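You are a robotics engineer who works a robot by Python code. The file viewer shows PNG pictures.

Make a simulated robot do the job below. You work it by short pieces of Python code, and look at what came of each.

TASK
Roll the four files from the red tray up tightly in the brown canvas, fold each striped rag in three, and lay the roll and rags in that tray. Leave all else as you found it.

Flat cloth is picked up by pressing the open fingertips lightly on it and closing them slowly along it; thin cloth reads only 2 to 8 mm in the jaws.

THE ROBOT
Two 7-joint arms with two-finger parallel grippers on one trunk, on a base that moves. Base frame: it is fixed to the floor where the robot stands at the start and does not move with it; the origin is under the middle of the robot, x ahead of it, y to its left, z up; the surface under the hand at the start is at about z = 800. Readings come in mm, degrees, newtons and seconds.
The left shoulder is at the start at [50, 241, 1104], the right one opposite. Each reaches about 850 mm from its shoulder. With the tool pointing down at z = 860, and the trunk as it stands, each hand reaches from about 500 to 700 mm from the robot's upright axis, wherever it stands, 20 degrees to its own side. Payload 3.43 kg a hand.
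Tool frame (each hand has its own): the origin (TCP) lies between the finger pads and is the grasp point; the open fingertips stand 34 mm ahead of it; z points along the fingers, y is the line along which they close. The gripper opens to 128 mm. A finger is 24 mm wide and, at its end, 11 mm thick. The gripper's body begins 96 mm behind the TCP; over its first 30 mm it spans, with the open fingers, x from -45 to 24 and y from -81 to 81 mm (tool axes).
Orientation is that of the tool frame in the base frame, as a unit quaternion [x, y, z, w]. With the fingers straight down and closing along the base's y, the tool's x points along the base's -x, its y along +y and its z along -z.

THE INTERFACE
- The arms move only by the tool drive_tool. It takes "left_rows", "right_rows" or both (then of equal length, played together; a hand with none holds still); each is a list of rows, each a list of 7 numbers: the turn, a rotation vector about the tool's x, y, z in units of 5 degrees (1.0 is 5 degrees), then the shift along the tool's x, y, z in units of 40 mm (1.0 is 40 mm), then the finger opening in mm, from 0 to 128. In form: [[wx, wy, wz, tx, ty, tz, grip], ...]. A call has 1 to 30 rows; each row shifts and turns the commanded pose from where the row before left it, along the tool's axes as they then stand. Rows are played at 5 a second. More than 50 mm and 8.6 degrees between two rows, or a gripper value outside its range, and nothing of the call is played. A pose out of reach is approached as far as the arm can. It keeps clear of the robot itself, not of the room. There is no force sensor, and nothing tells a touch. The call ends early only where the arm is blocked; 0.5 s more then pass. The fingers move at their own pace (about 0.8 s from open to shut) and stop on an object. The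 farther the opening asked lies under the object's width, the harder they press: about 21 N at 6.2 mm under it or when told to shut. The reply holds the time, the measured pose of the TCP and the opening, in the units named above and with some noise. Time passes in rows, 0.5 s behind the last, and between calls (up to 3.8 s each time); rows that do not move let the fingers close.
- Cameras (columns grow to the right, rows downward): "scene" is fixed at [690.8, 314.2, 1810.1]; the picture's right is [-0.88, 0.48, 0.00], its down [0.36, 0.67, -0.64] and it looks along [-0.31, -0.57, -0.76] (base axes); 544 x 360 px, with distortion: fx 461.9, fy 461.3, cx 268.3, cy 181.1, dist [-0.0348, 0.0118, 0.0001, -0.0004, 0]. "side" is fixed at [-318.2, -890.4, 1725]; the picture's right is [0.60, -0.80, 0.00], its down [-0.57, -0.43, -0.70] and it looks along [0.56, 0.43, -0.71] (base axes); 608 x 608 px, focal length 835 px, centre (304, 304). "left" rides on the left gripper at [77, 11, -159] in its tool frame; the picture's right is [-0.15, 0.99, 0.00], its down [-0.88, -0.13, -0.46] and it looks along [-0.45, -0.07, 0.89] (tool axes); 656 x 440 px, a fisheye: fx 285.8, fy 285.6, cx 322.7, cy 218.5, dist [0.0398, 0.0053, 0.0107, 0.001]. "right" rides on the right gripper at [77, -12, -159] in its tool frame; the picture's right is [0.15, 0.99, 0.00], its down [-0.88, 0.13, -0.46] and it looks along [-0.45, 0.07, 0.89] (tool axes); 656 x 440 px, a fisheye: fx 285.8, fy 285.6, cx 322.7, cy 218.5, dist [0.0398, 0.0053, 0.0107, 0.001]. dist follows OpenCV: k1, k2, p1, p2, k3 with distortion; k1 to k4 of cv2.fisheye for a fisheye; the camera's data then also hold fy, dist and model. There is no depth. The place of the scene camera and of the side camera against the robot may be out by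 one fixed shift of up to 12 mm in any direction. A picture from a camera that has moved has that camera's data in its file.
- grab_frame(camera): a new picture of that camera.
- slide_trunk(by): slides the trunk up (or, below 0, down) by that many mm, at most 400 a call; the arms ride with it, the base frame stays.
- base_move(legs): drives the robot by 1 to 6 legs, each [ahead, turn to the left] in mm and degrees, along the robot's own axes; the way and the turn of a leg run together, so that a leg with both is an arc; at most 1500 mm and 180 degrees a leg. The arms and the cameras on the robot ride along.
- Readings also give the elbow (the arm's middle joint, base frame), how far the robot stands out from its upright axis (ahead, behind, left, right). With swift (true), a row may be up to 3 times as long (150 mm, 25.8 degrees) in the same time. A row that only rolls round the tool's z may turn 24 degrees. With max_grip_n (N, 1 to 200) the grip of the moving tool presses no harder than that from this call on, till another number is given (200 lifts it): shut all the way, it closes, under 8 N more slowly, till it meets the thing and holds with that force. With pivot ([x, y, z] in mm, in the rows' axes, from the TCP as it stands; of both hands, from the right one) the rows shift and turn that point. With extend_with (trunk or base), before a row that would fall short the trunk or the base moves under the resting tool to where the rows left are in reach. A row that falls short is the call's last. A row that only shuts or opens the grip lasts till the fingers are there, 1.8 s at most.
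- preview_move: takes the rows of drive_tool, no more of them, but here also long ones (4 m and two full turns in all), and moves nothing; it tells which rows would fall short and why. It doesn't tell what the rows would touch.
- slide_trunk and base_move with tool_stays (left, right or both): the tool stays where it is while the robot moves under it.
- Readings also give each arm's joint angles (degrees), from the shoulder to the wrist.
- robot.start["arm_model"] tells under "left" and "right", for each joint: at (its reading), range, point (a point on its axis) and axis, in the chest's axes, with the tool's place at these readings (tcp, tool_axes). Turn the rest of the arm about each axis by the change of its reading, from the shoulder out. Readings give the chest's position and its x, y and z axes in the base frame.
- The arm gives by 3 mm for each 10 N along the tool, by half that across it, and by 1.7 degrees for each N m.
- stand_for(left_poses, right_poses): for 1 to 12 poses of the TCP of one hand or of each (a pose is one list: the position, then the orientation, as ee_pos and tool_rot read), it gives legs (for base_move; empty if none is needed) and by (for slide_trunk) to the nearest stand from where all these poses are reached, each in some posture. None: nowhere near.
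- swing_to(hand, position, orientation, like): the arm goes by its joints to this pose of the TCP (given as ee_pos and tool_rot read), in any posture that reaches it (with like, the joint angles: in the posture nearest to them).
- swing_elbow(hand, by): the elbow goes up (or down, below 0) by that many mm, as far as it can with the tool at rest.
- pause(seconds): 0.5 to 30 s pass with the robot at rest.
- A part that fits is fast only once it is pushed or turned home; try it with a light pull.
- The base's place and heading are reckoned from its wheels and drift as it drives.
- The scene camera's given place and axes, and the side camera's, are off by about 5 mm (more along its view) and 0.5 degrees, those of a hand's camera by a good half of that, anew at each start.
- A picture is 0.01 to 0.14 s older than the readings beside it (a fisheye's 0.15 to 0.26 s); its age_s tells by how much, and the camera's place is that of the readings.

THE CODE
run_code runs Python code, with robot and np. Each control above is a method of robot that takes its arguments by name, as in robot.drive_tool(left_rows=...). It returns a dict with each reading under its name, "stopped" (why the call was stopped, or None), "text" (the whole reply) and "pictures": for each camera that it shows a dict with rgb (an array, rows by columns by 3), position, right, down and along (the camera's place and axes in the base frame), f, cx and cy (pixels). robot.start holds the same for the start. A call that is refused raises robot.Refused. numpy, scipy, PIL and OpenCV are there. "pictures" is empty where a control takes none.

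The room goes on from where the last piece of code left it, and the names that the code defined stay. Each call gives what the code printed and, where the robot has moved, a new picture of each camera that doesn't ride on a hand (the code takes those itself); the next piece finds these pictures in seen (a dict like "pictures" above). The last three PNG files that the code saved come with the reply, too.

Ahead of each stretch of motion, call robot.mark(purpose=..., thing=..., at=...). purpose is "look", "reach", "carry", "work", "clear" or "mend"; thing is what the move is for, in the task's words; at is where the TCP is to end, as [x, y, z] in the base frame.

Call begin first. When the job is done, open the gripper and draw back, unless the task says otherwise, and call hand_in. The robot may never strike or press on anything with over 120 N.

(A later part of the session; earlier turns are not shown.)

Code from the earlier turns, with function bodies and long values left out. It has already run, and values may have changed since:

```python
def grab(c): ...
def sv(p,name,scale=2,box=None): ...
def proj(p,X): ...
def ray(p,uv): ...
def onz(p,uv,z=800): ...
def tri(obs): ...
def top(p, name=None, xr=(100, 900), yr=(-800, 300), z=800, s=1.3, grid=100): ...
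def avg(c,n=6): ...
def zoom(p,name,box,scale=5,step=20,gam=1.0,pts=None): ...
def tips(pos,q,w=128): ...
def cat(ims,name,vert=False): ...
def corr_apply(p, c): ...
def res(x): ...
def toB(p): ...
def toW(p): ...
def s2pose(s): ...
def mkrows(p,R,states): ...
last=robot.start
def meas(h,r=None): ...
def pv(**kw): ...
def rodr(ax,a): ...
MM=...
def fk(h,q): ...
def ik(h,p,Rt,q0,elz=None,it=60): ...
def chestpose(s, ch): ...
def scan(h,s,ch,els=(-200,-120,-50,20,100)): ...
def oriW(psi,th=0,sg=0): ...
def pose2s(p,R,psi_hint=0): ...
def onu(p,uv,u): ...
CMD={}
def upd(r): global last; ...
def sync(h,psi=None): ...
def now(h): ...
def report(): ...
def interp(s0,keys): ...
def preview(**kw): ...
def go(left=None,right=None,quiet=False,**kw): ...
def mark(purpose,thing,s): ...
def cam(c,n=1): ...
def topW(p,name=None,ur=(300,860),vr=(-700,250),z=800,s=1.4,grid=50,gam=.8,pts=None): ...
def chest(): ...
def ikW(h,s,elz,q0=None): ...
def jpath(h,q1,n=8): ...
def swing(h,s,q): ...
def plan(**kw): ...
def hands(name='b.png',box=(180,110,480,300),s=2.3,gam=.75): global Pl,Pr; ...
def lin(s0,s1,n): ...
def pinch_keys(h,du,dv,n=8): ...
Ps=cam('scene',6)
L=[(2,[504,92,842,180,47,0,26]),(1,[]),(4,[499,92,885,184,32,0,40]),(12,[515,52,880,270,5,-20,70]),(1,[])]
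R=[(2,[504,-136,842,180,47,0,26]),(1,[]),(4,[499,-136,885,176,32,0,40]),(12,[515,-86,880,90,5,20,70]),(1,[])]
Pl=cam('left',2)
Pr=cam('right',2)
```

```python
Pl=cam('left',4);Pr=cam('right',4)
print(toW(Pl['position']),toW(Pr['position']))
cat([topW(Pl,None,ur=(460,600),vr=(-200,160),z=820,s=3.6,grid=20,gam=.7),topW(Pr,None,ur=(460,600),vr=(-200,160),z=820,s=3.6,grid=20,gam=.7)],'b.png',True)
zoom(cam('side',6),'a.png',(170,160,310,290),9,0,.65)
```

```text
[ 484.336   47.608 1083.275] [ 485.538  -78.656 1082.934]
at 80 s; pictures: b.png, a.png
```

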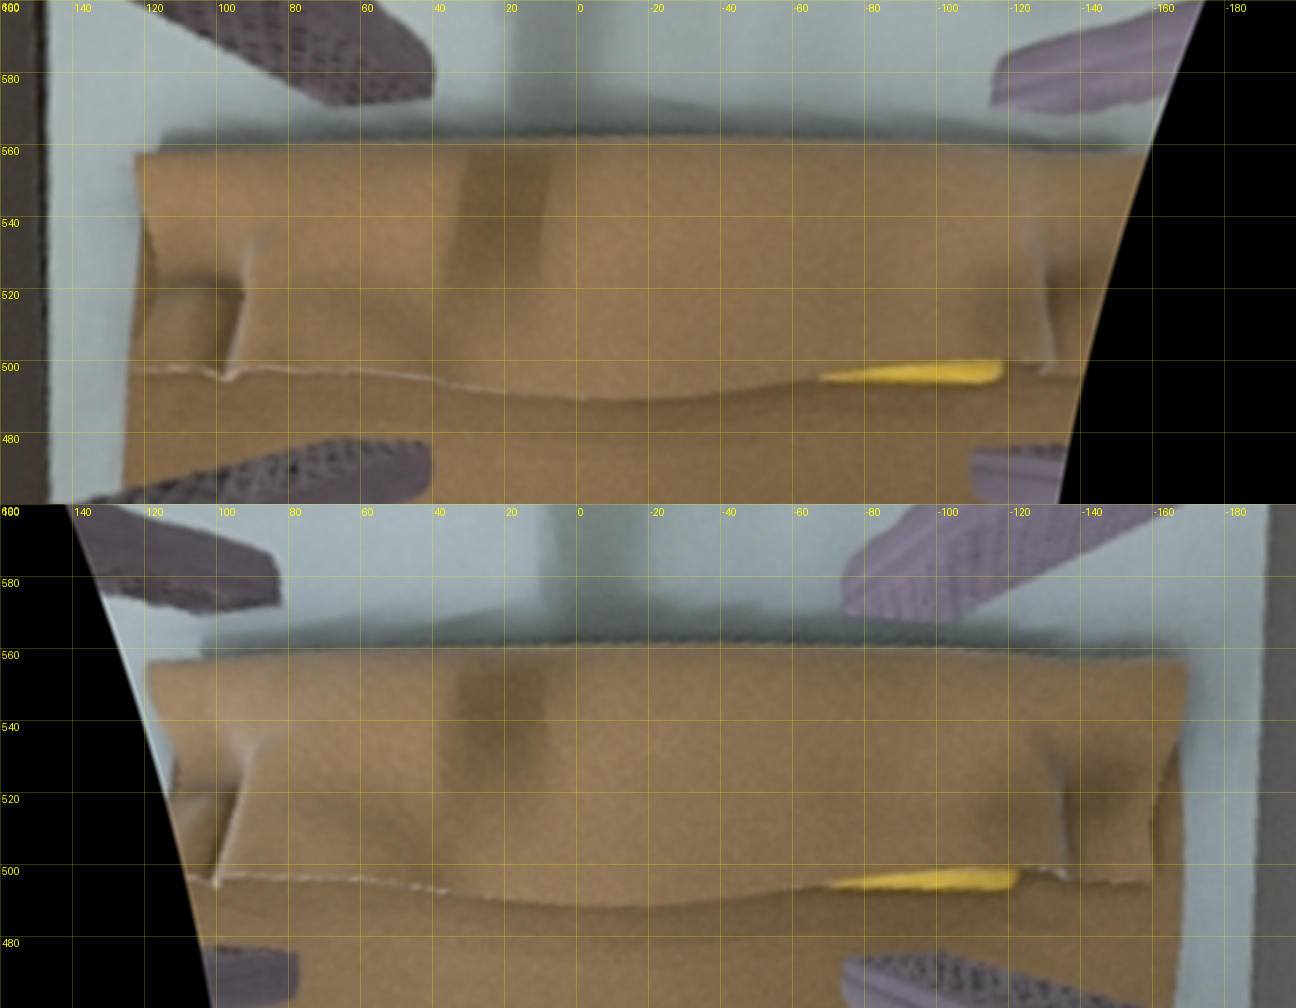

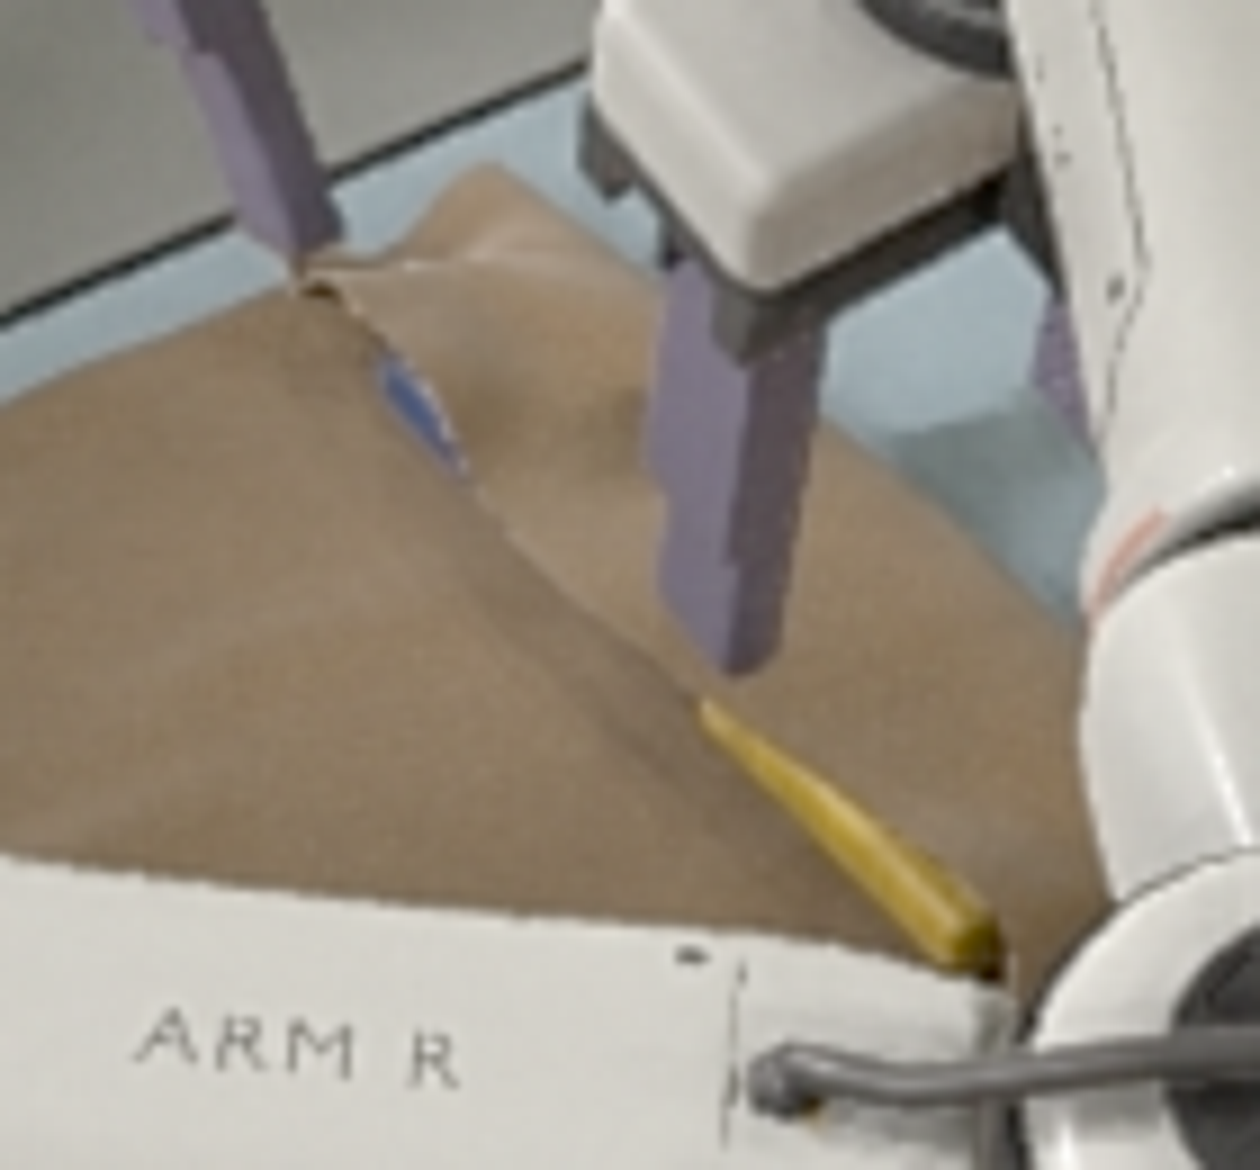

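```python
def boxd(p,lo,hi): return np.linalg.norm(np.maximum(0,np.maximum(np.array(lo)-p,p-np.array(hi))),axis=-1)
def clear(h,s,elz=None):
    if elz is None: elz=last[h+'_elbow'][2]-last['chest position'][2]
    q,e,pts=ikW(h,s,elz); q=(q+180)%360-180
    el,wr=pts[3],pts[5]
    seg=wr+np.linspace(0,1,20)[:,None]*(el-wr)
    lo,hi=(615,160,1105),(850,900,1145)
    d=min(boxd(wr,lo,hi)-62,(boxd(seg,lo,hi)-46).min())
    R=oriW(*s[3:6]); tip=np.array(s[:3],float)
    body=np.array([[x,y,z] for x in(-45,24) for y in(-81,81) for z in(-130,-160)]+[[x,y,z] for x in(60,105) for y in(-35,35) for z in(-185,-235)])
    B=tip+R.apply(body)
    mg=np.minimum(q-MM[h]['rng'][:,0],MM[h]['rng'][:,1]-q)
    return dict(shelf=round(float(min(d,boxd(B,lo,hi).min()))),wall=round(float(min(842-B[:,0].max(),842-wr[0]-62))),lowz=round(float(B[:,2].min())),err=round(float(e),1),margin=(int(mg.min()),int(mg.argmin()+1)),q=q.round().astype(int).tolist())
for sg in (8,15):
  for s in ([528,57,822,270,-15,-sg],[528,57,850,270,-15,-sg],[515,57,815,270,-22,-sg],[540,57,822,270,50,-sg]):
    print(s,clear('left',s))
for sg in (15,22):
  for s in ([528,-93,822,90,-22,sg],[540,-93,822,90,50,sg],[520,-93,822,90,50,sg]):
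    print(s,clear('right',s))
```

```text
[528, 57, 822, 270, -15, -8] {'shelf': 10, 'wall': 183, 'lowz': 919, 'err': 0.0, 'margin': (28, 6), 'q': [92, 18, -97, 72, -70, 87, -36]}
[528, 57, 850, 270, -15, -8] {'shelf': 6, 'wall': 183, 'lowz': 947, 'err': 0.0, 'margin': (23, 6), 'q': [91, 18, -91, 72, -72, 92, -34]}
[515, 57, 815, 270, -22, -8] {'shelf': 11, 'wall': 165, 'lowz': 898, 'err': 0.0, 'margin': (26, 6), 'q': [92, 15, -102, 65, -62, 89, -40]}
[540, 57, 822, 270, 50, -8] {'shelf': 177, 'wall': 344, 'lowz': 839, 'err': 0.0, 'margin': (8, 5), 'q': [93, 26, -117, 129, -156, 80, 27]}
[528, 57, 822, 270, -15, -15] {'shelf': -13, 'wall': 184, 'lowz': 911, 'err': 0.0, 'margin': (34, 6), 'q': [92, 23, -98, 76, -65, 80, -39]}
[528, 57, 850, 270, -15, -15] {'shelf': -23, 'wall': 184, 'lowz': 939, 'err': 0.0, 'margin': (29, 6), 'q': [91, 23, -92, 76, -67, 86, -37]}
[515, 57, 815, 270, -22, -15] {'shelf': -3, 'wall': 167, 'lowz': 890, 'err': 0.0, 'margin': (31, 6), 'q': [92, 20, -103, 69, -57, 83, -42]}
[540, 57, 822, 270, 50, -15] {'shelf': 186, 'wall': 337, 'lowz': 833, 'err': 0.0, 'margin': (1, 5), 'q': [93, 32, -119, 131, -162, 70, 26]}
[528, -93, 822, 90, -22, 15] {'shelf': 217, 'wall': 154, 'lowz': 897, 'err': 0.0, 'margin': (20, 6), 'q': [83, 26, -85, 68, -70, 95, -44]}
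[540, -93, 822, 90, 50, 15] {'shelf': 315, 'wall': 337, 'lowz': 833, 'err': 0.0, 'margin': (-1, 5), 'q': [83, 48, -110, 135, -165, 66, 12]}
[520, -93, 822, 90, 50, 15] {'shelf': 329, 'wall': 357, 'lowz': 833, 'err': 0.0, 'margin': (-3, 5), 'q': [83, 48, -112, 138, -167, 69, 14]}
[528, -93, 822, 90, -22, 22] {'shelf': 240, 'wall': 158, 'lowz': 888, 'err': 0.0, 'margin': (25, 6), 'q': [83, 30, -87, 70, -65, 89, -47]}
[540, -93, 822, 90, 50, 22] {'shelf': 333, 'wall': 329, 'lowz': 827, 'err': 0.0, 'margin': (-3, 5), 'q': [82, 55, -110, 134, -168, 53, 9]}
[520, -93, 822, 90, 50, 22] {'shelf': 342, 'wall': 349, 'lowz': 827, 'err': 0.0, 'margin': (-6, 5), 'q': [82, 56, -112, 138, -170, 56, 11]}
at 80 s; pictures: none, as the robot has not moved
```

```python
HV={'left':(42,270,-5),'right':(-88,90,22)}
def fromF(h,u,z,w,th,dv=0):
    v,psi,sg=HV[h]; t=np.radians(th)
    return [u-w/2*np.cos(t),v+dv,z-w/2*np.sin(t),psi,th,sg,w]
def fromN(h,u,z,w,th,dv=0):
    v,psi,sg=HV[h]; t=np.radians(th)
    return [u+w/2*np.cos(t),v+dv,z+w/2*np.sin(t),psi,th,sg,w]
K={}
for h,zf in(('left',806),('right',809.5)):
    K[h]=[(4,fromF(h,568,zf+30,84,-13)),(3,fromF(h,567,zf,84,-15)),(5,fromF(h,546,zf+9,68,-15)),(1,[])]
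for n,s in K['left'][:3]: print(np.round(s),clear('left',s))
preview(**K)
mark('work','brown canvas, take up the slack',K['right'][2][1])
go(**K)
def two(z=820,ur=(450,590),name='b.png',n=2):
    global Pl,Pr
    Pl=cam('left',n);Pr=cam('right',n)
    cat([topW(Pl,None,ur=ur,vr=(-200,160),z=z,s=3.6,grid=20,gam=.7),topW(Pr,None,ur=ur,vr=(-200,160),z=z,s=3.6,grid=20,gam=.7)],name,True)
two()
zoom(cam('side',4),'a.png',(170,160,310,290),8,0,.65)
zoom(cam('scene',4),'c.png',(195,215,335,360),7,0,.65)
```

```text
[527.  42. 845. 270. -13.  -5.  84.] {'shelf': 32, 'wall': 192, 'lowz': 950, 'err': 0.0, 'margin': (22, 6), 'q': [91, 15, -91, 72, -75, 92, -32]}
[526.  42. 817. 270. -15.  -5.  84.] {'shelf': 30, 'wall': 184, 'lowz': 917, 'err': 0.0, 'margin': (26, 6), 'q': [92, 13, -98, 69, -71, 88, -35]}
[513.  42. 824. 270. -15.  -5.  68.] {'shelf': 37, 'wall': 197, 'lowz': 924, 'err': 0.0, 'margin': (26, 6), 'q': [92, 15, -96, 74, -72, 89, -32]}
13 rows: ['every row is in reach']
left now [512.9  42.  823.5 269.9 -15.   -4.8  68.2] err [-0.3 -0.  -0.3 -0.1 -0.   0.2  0.2] q [ 90  15 -93  74 -74  91 -31] el [ 409.  310. 1099.]
right now [512.9 -87.9 826.7  90.  -14.8  22.2  68. ] err [-0.3  0.1 -0.6  0.   0.2  0.2  0. ] q [ 75  35 -74  85 -77  89 -39] el [ 360. -397. 1042.]
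t 82.8 stopped None chest z 1103.4
at 83 s; pictures: scene, side, b.png, a.png, c.png
```

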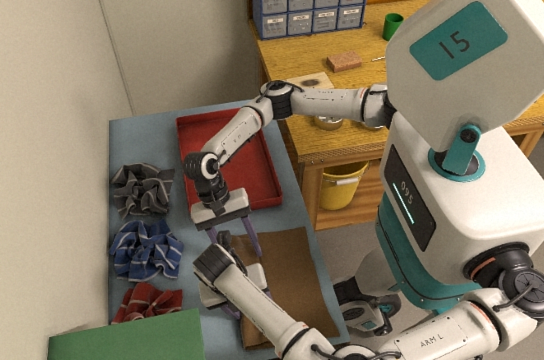

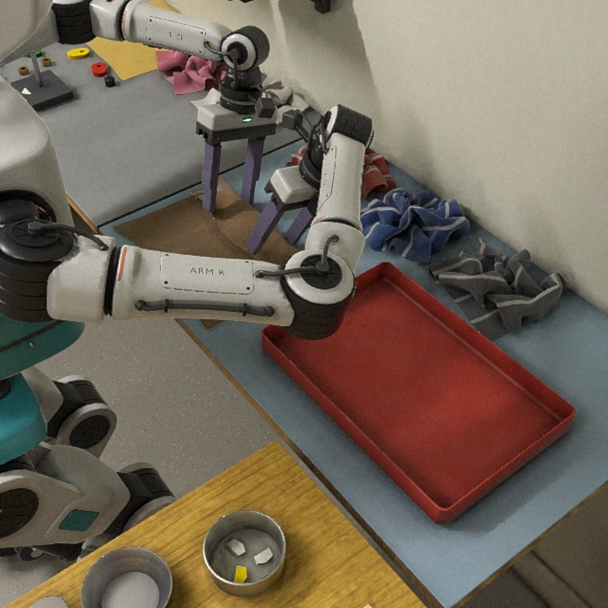

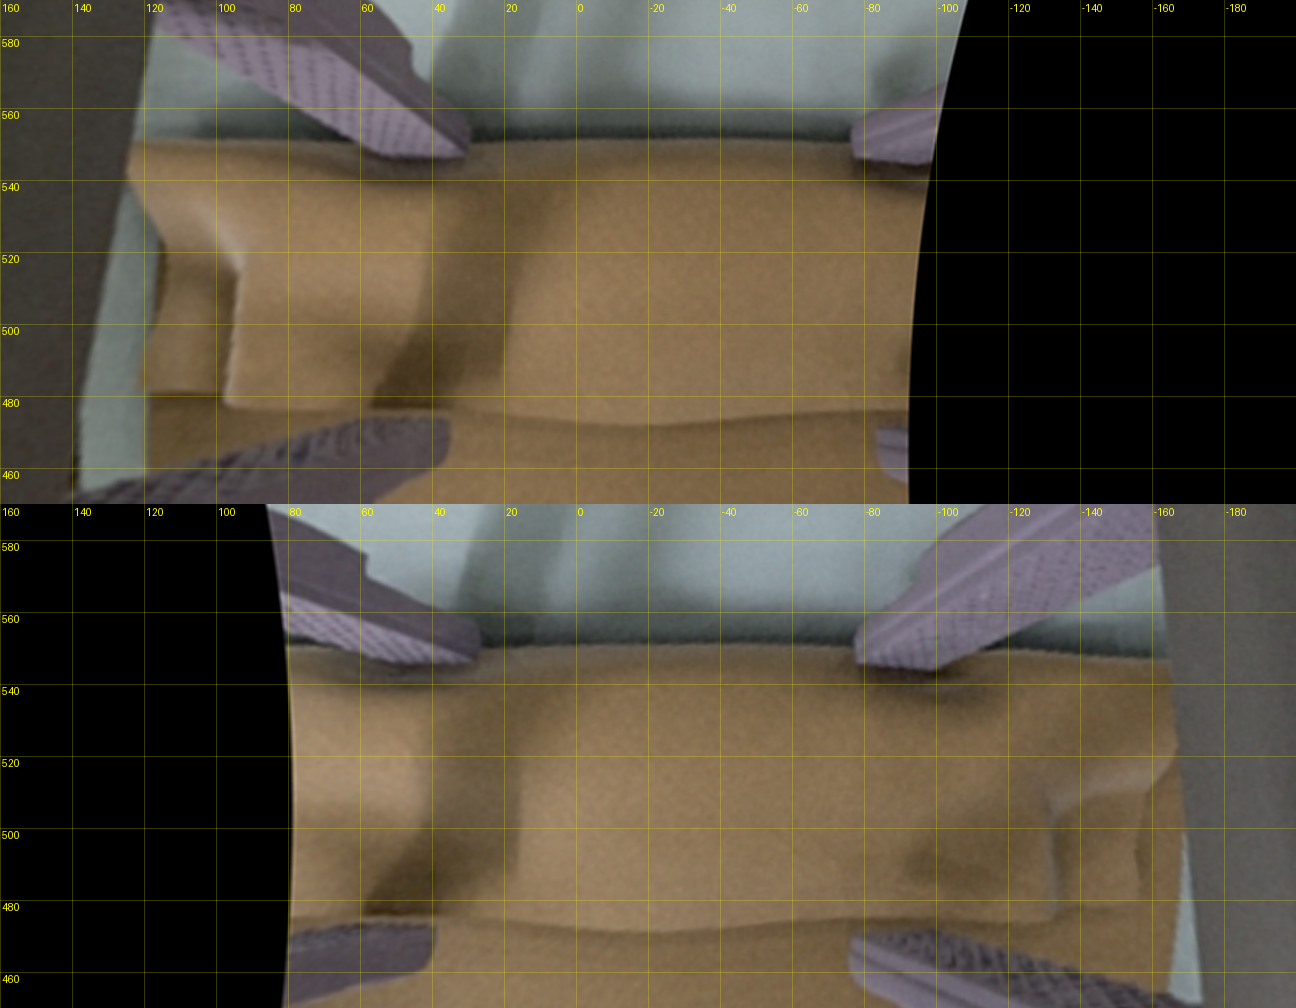

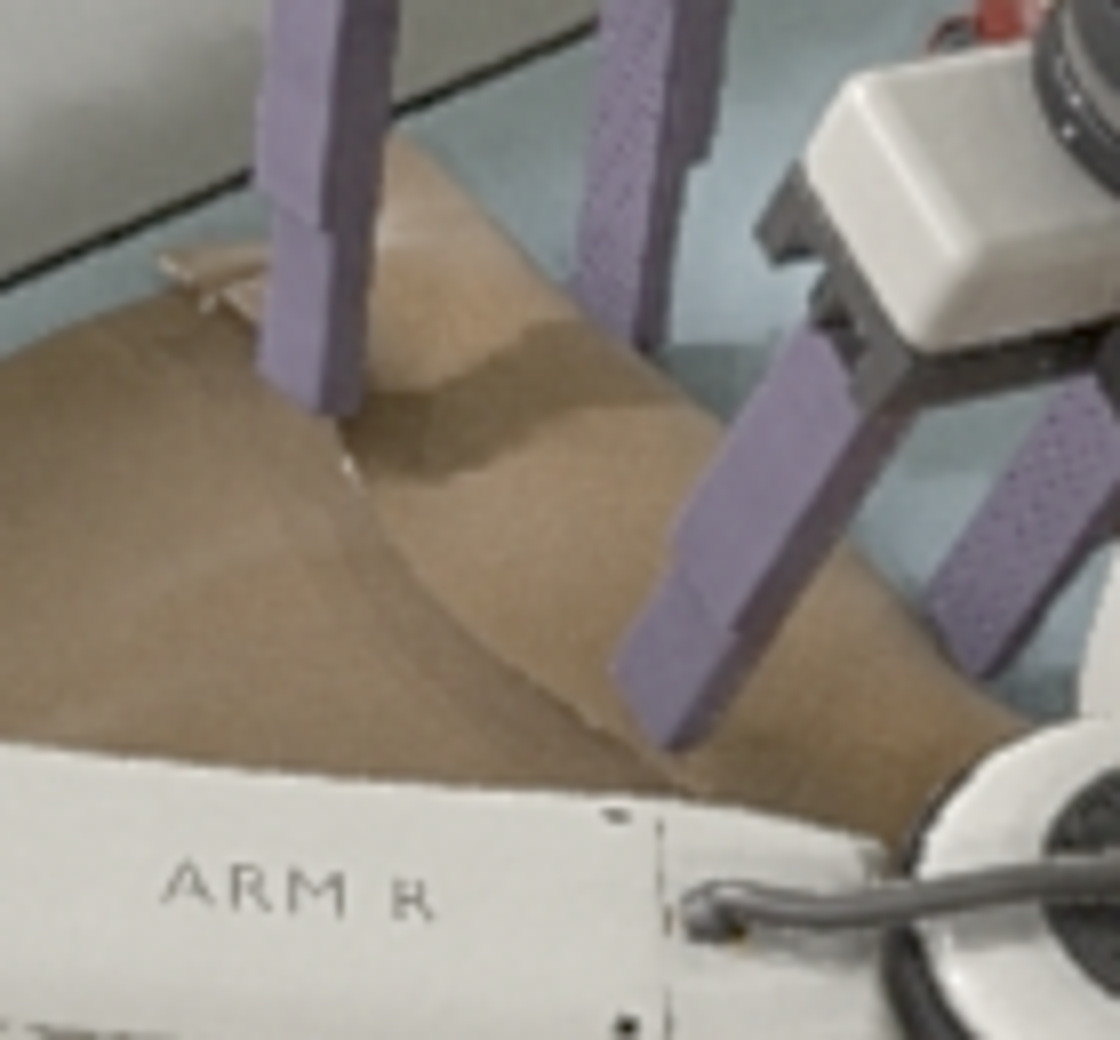

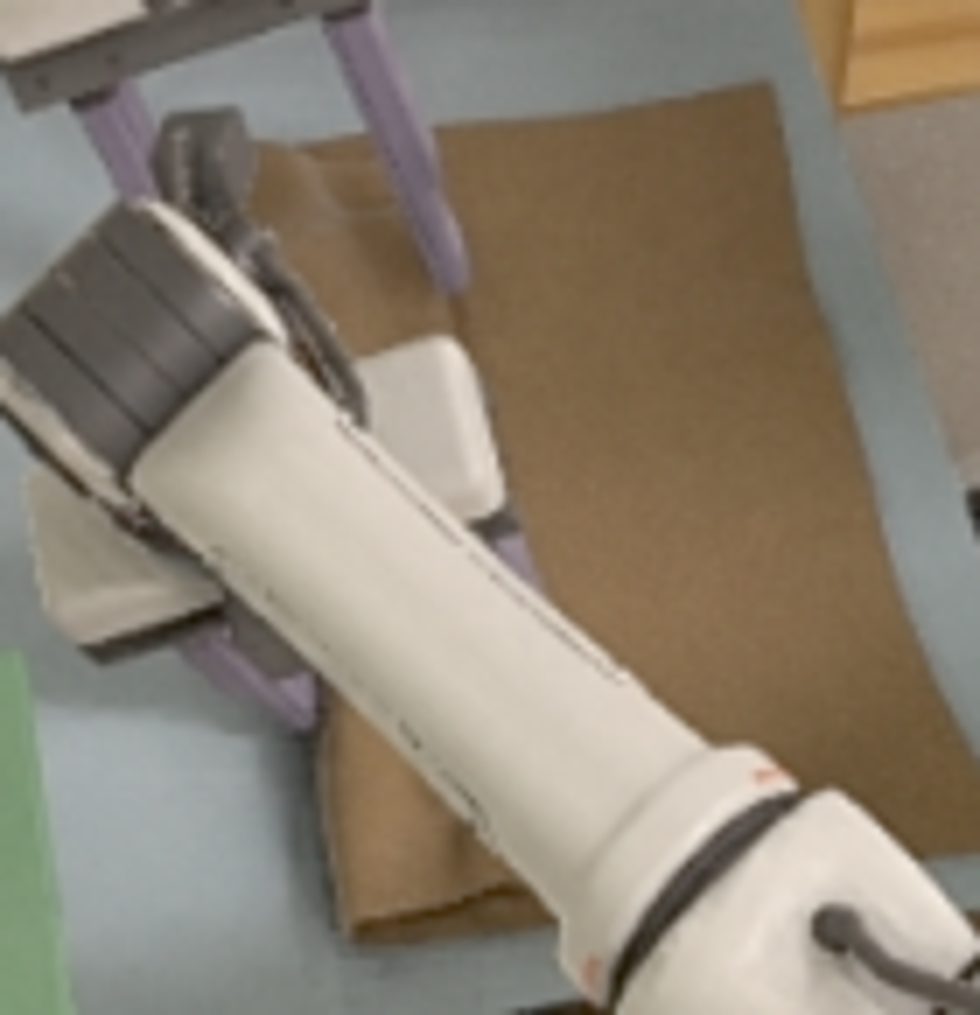

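```python
def fromFN(h,F,N,dv=0):
    d=np.subtract(F,N); return fromF(h,F[0],F[1],float(np.hypot(*d)),float(np.degrees(np.arctan2(d[1],d[0]))),dv)
K={}
for h,z in(('left',804.5),('right',808)):
    K[h]=[(2,fromFN(h,(544,z+14),(485,z+29))),(3,fromFN(h,(544,z+12),(489,z+13))),(2,fromFN(h,(544,z+7),(489,z+1))),(2,fromFN(h,(542,z-.5),(492,z)))]
    s=K[h][-1][1]; K[h]+=[(4,[s[0]-1]+s[1:6]+[32]),(3,[])]
    print([np.round(k[1],1) for k in K[h]])
mark('work','brown canvas, tuck the flap',K['right'][3][1])
go(**K,max_grip_n=6)
two()
zoom(cam('side',4),'a.png',(170,160,310,290),8,0,.65)
zoom(cam('scene',4),'c.png',(195,215,335,360),7,0,.65)
```

```text
[array([514.5,  42. , 826. , 270. , -14.3,  -5. ,  60.9]), array([516.5,  42. , 817. , 270. ,  -1. ,  -5. ,  55. ]), array([516.5,  42. , 808.5, 270. ,   6.2,  -5. ,  55.3]), array([517. ,  42. , 804.2, 270. ,  -0.6,  -5. ,  50. ]), array([516. ,  42. , 804.2, 270. ,  -0.6,  -5. ,  32. ]), array([], dtype=float64)]
[array([514.5, -88. , 829.5,  90. , -14.3,  22. ,  60.9]), array([516.5, -88. , 820.5,  90. ,  -1. ,  22. ,  55. ]), array([516.5, -88. , 812. ,  90. ,   6.2,  22. ,  55.3]), array([517. , -88. , 807.8,  90. ,  -0.6,  22. ,  50. ]), array([516. , -88. , 807.8,  90. ,  -0.6,  22. ,  32. ]), array([], dtype=float64)]
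left now [516.   42.4 804.5 269.9  -0.5  -5.   38.6] err [ 0.   0.4  0.3 -0.1  0.1  0.   6.6] q [ 90  21 -96  92 -88  80 -20] el [ 402.  341. 1104.]
right now [515.5 -87.8 808.1  89.7  -0.7  22.   35. ] err [-0.5  0.2  0.3 -0.3 -0.1  0.   3. ] q [ 73  42 -75 101 -89  77 -34] el [ 337. -428. 1036.]
t 88.1 stopped None chest z 1103.4
at 90 s; pictures: scene, side, b.png, a.png, c.png
```

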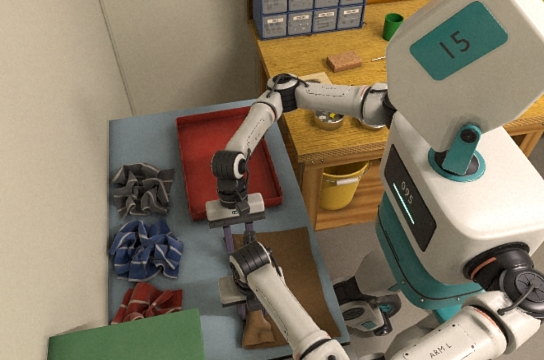

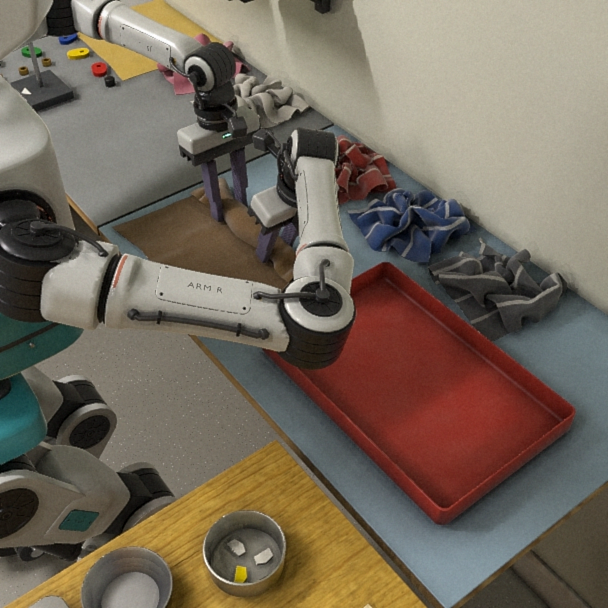

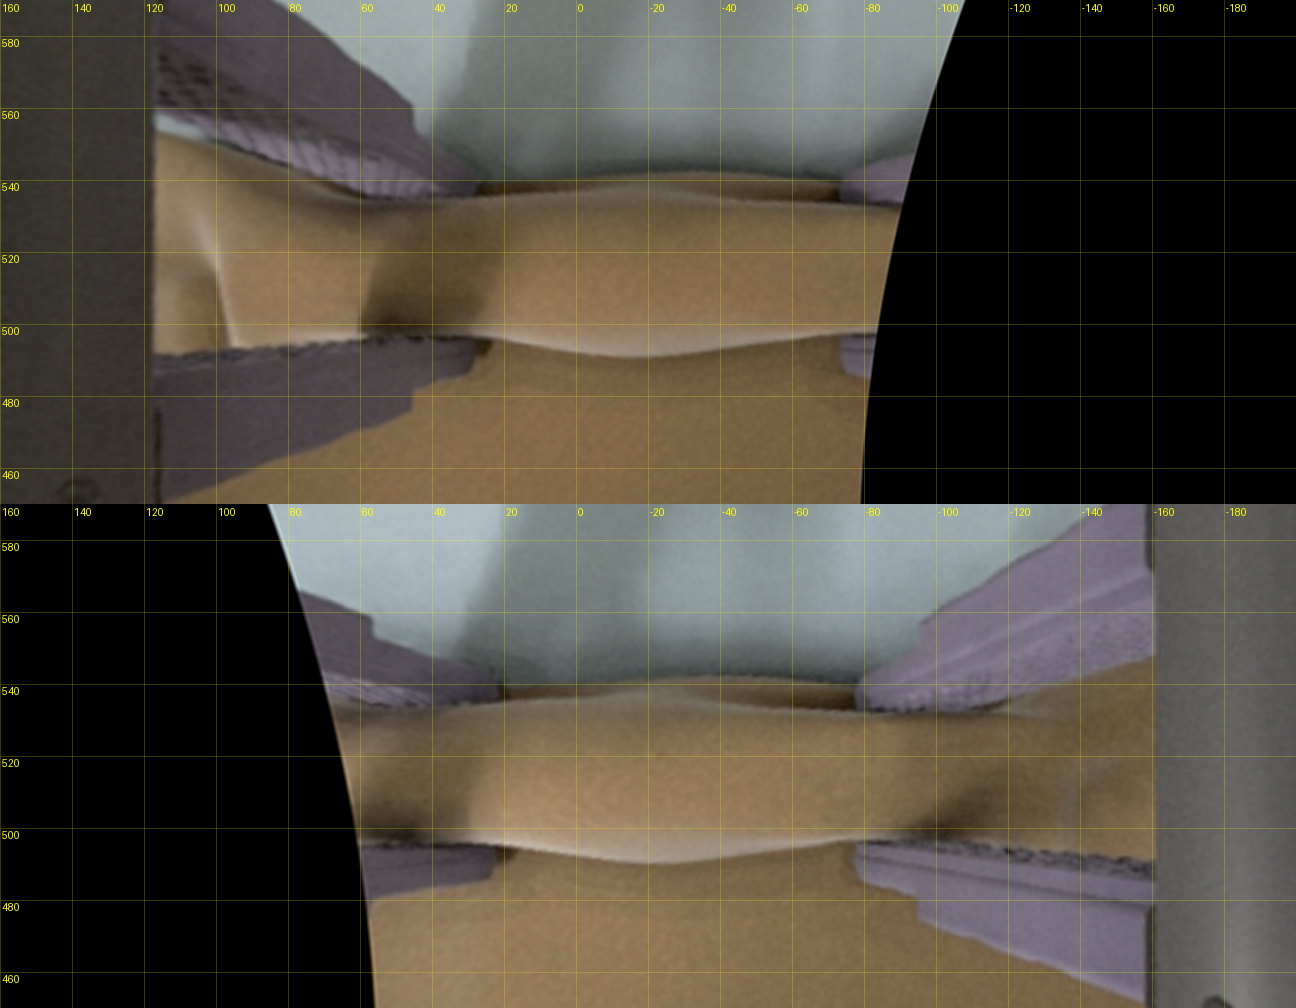

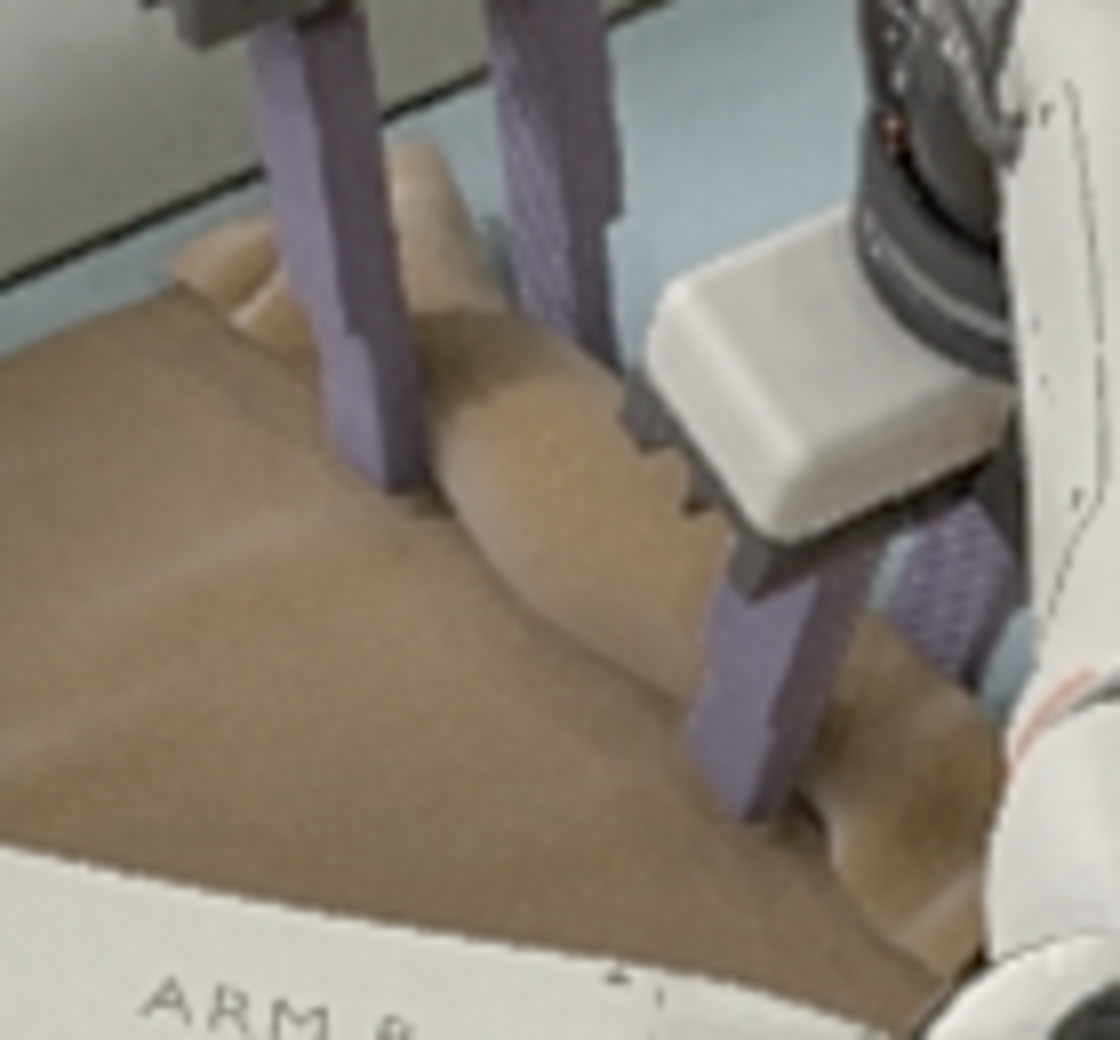

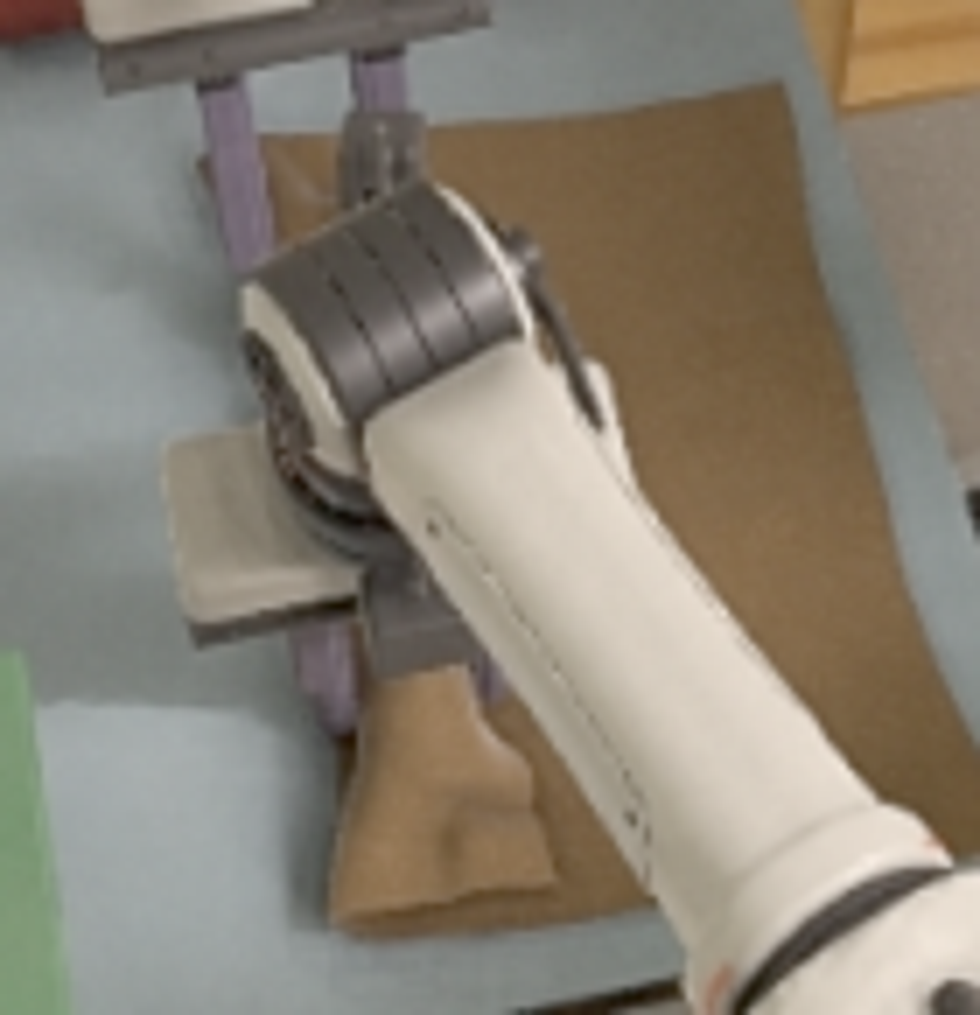

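```python
def stroke(h,th1,n,u1=None,extra=0,d=9):
    # turn about the bundle's centre, keeping the near fingertip just off the bench
    s0=CMD[h].copy(); th0=s0[4]; w=last[h+'_gripper_width']
    if h=='right': d=d-3.5
    t0=np.radians(th0); C0=np.array([s0[0]-d*np.sin(t0),s0[2]+d*np.cos(t0)])
    keys=[]
    for i in range(1,n+1):
        f=i/n; th=th0+(th1-th0)*f; t=np.radians(th)
        need=803+(w/2+11)*max(0,np.sin(t))+(d+12*abs(np.sin(np.radians(s0[5]))))*np.cos(t)
        zc=max(C0[1],need)+extra*np.sin(np.pi*f)
        uc=C0[0] if u1 is None else C0[0]+(u1-C0[0])*f
        keys.append((1,[uc+d*np.sin(t),s0[1],zc-d*np.cos(t),s0[3],th,s0[5],s0[6]]))
    return keys
K={h:stroke(h,46,9,u1=522,extra=3)+[(1,[])] for h in('left','right')}
print(K['left'][-2],K['right'][-2]); preview(**K)
mark('work','roll the brown canvas',K['right'][-2][1])
go(**K)
def look3():
    global Pl,Pr
    Pl=cam('left',2);Pr=cam('right',2)
    cat([zoom(Pl,None,(200,0,470,310),2.6,0,.65),zoom(Pr,None,(190,0,460,310),2.6,0,.65)],'b.png')
    cat([zoom(cam('side',3),None,(170,160,310,290),5,0,.65),zoom(cam('scene',3),None,(200,215,335,360),5,0,.65)],'a.png')
look3()
```

```text
(1, [np.float64(528.4740582030479), np.float64(42.0), np.float64(825.5225175450599), np.float64(270.0), np.float64(46.0), np.float64(-5.0), np.float64(32.0)]) (1, [np.float64(525.9563689018626), np.float64(-88.0), np.float64(826.6238675785975), np.float64(90.0), np.float64(46.0), np.float64(22.0), np.float64(32.0)])
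10 rows: ['every row is in reach']
left now [528.5  41.6 825.  269.8  46.3  -5.   31.8] err [ 0.  -0.4 -0.5 -0.2  0.3  0.  -0.2] q [  92   21 -112  127 -147   85   25] el [ 401.  342. 1109.]
right now [524.9 -87.5 826.6  90.1  46.   21.8  32. ] err [-1.1  0.5 -0.1  0.1 -0.  -0.2  0. ] q [  58   56  -81  136 -157   60  -10] el [ 267. -479. 1008.]
t 92.4 stopped None chest z 1105.7
at 92 s; pictures: scene, side, b.png, a.png
```

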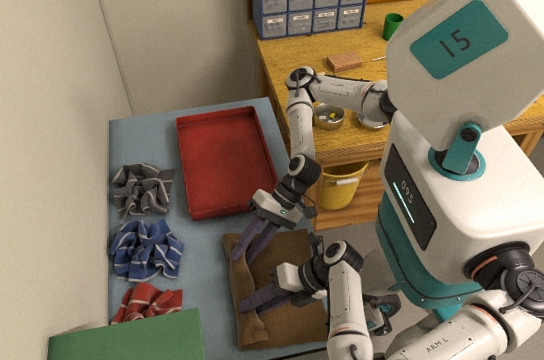

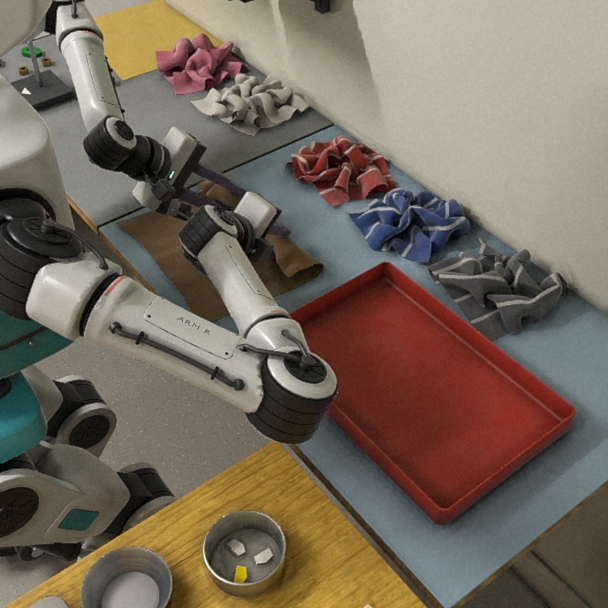

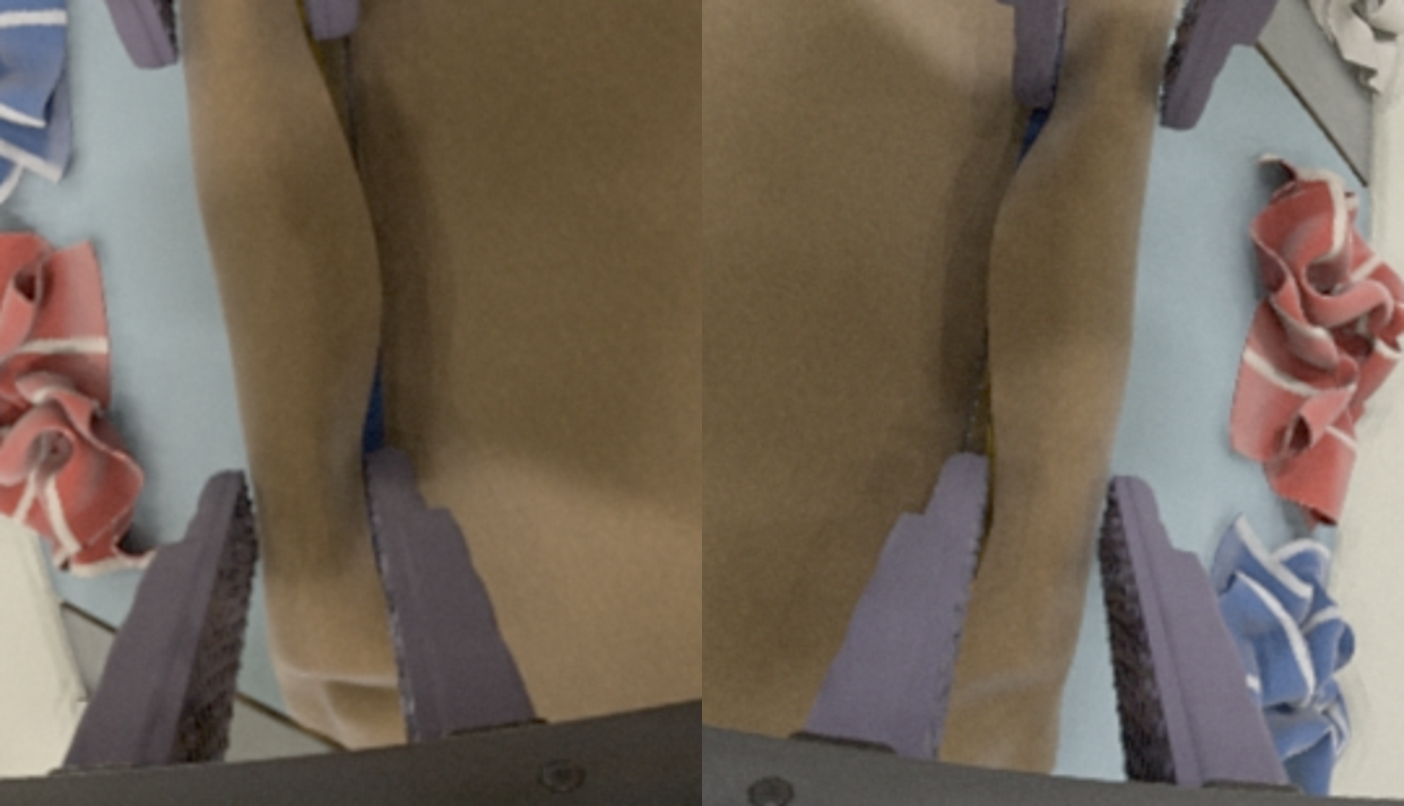

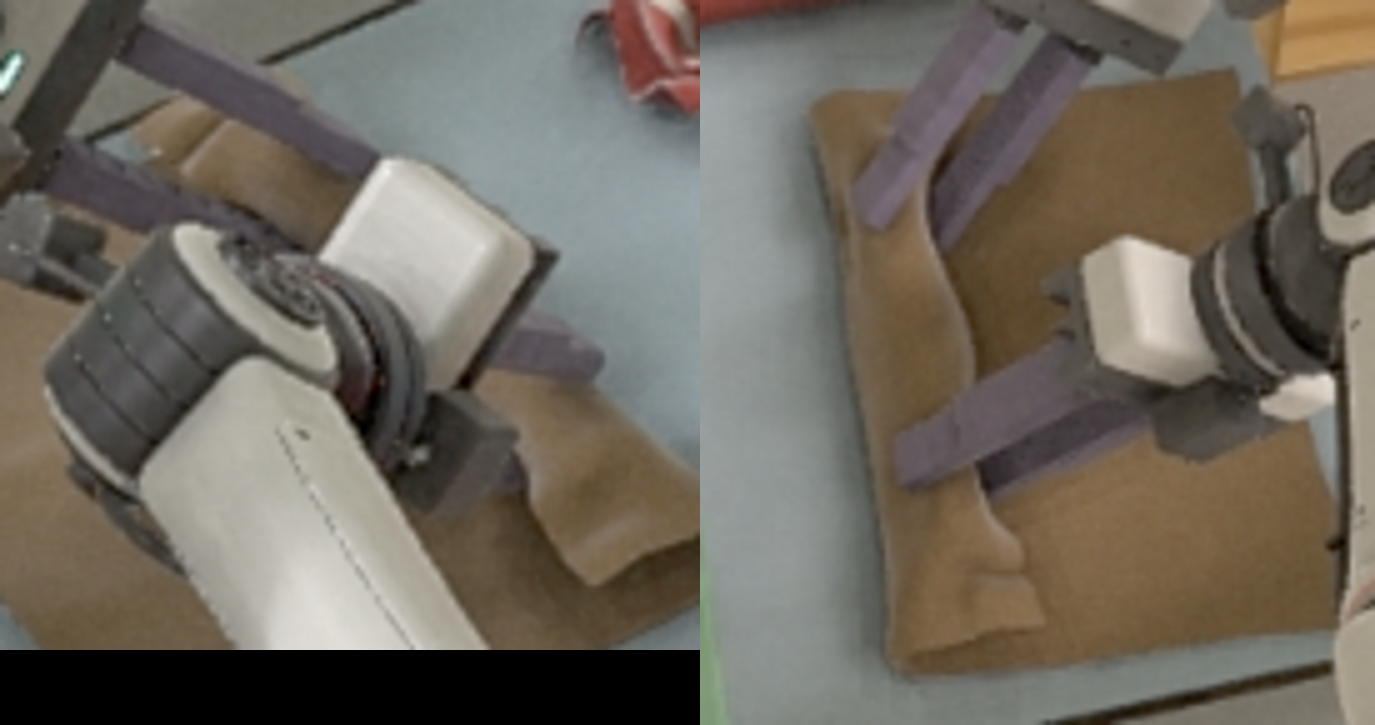

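```python
Pl=cam('left',6);Pr=cam('right',6);Ps=cam('scene',8);Pd=cam('side',6)
cat([topW(Pl,None,ur=(450,590),vr=(-200,160),z=808,s=3.6,grid=20,gam=.55),topW(Pr,None,ur=(450,590),vr=(-200,160),z=808,s=3.6,grid=20,gam=.55),topW(Ps,None,ur=(450,590),vr=(-200,160),z=812,s=3.6,grid=20,gam=.55)],'b.png',True)
cat([zoom(Pd,None,(255,225,335,300),9,10,.55),zoom(Ps,None,(225,295,285,360),10,10,.55)],'a.png')
print(toW(Pl['position']),toW(Pr['position']))
```

```text
[376.116 -15.937 952.181] [370.472 -86.941 962.55 ]
at 92 s; pictures: b.png, a.png
```

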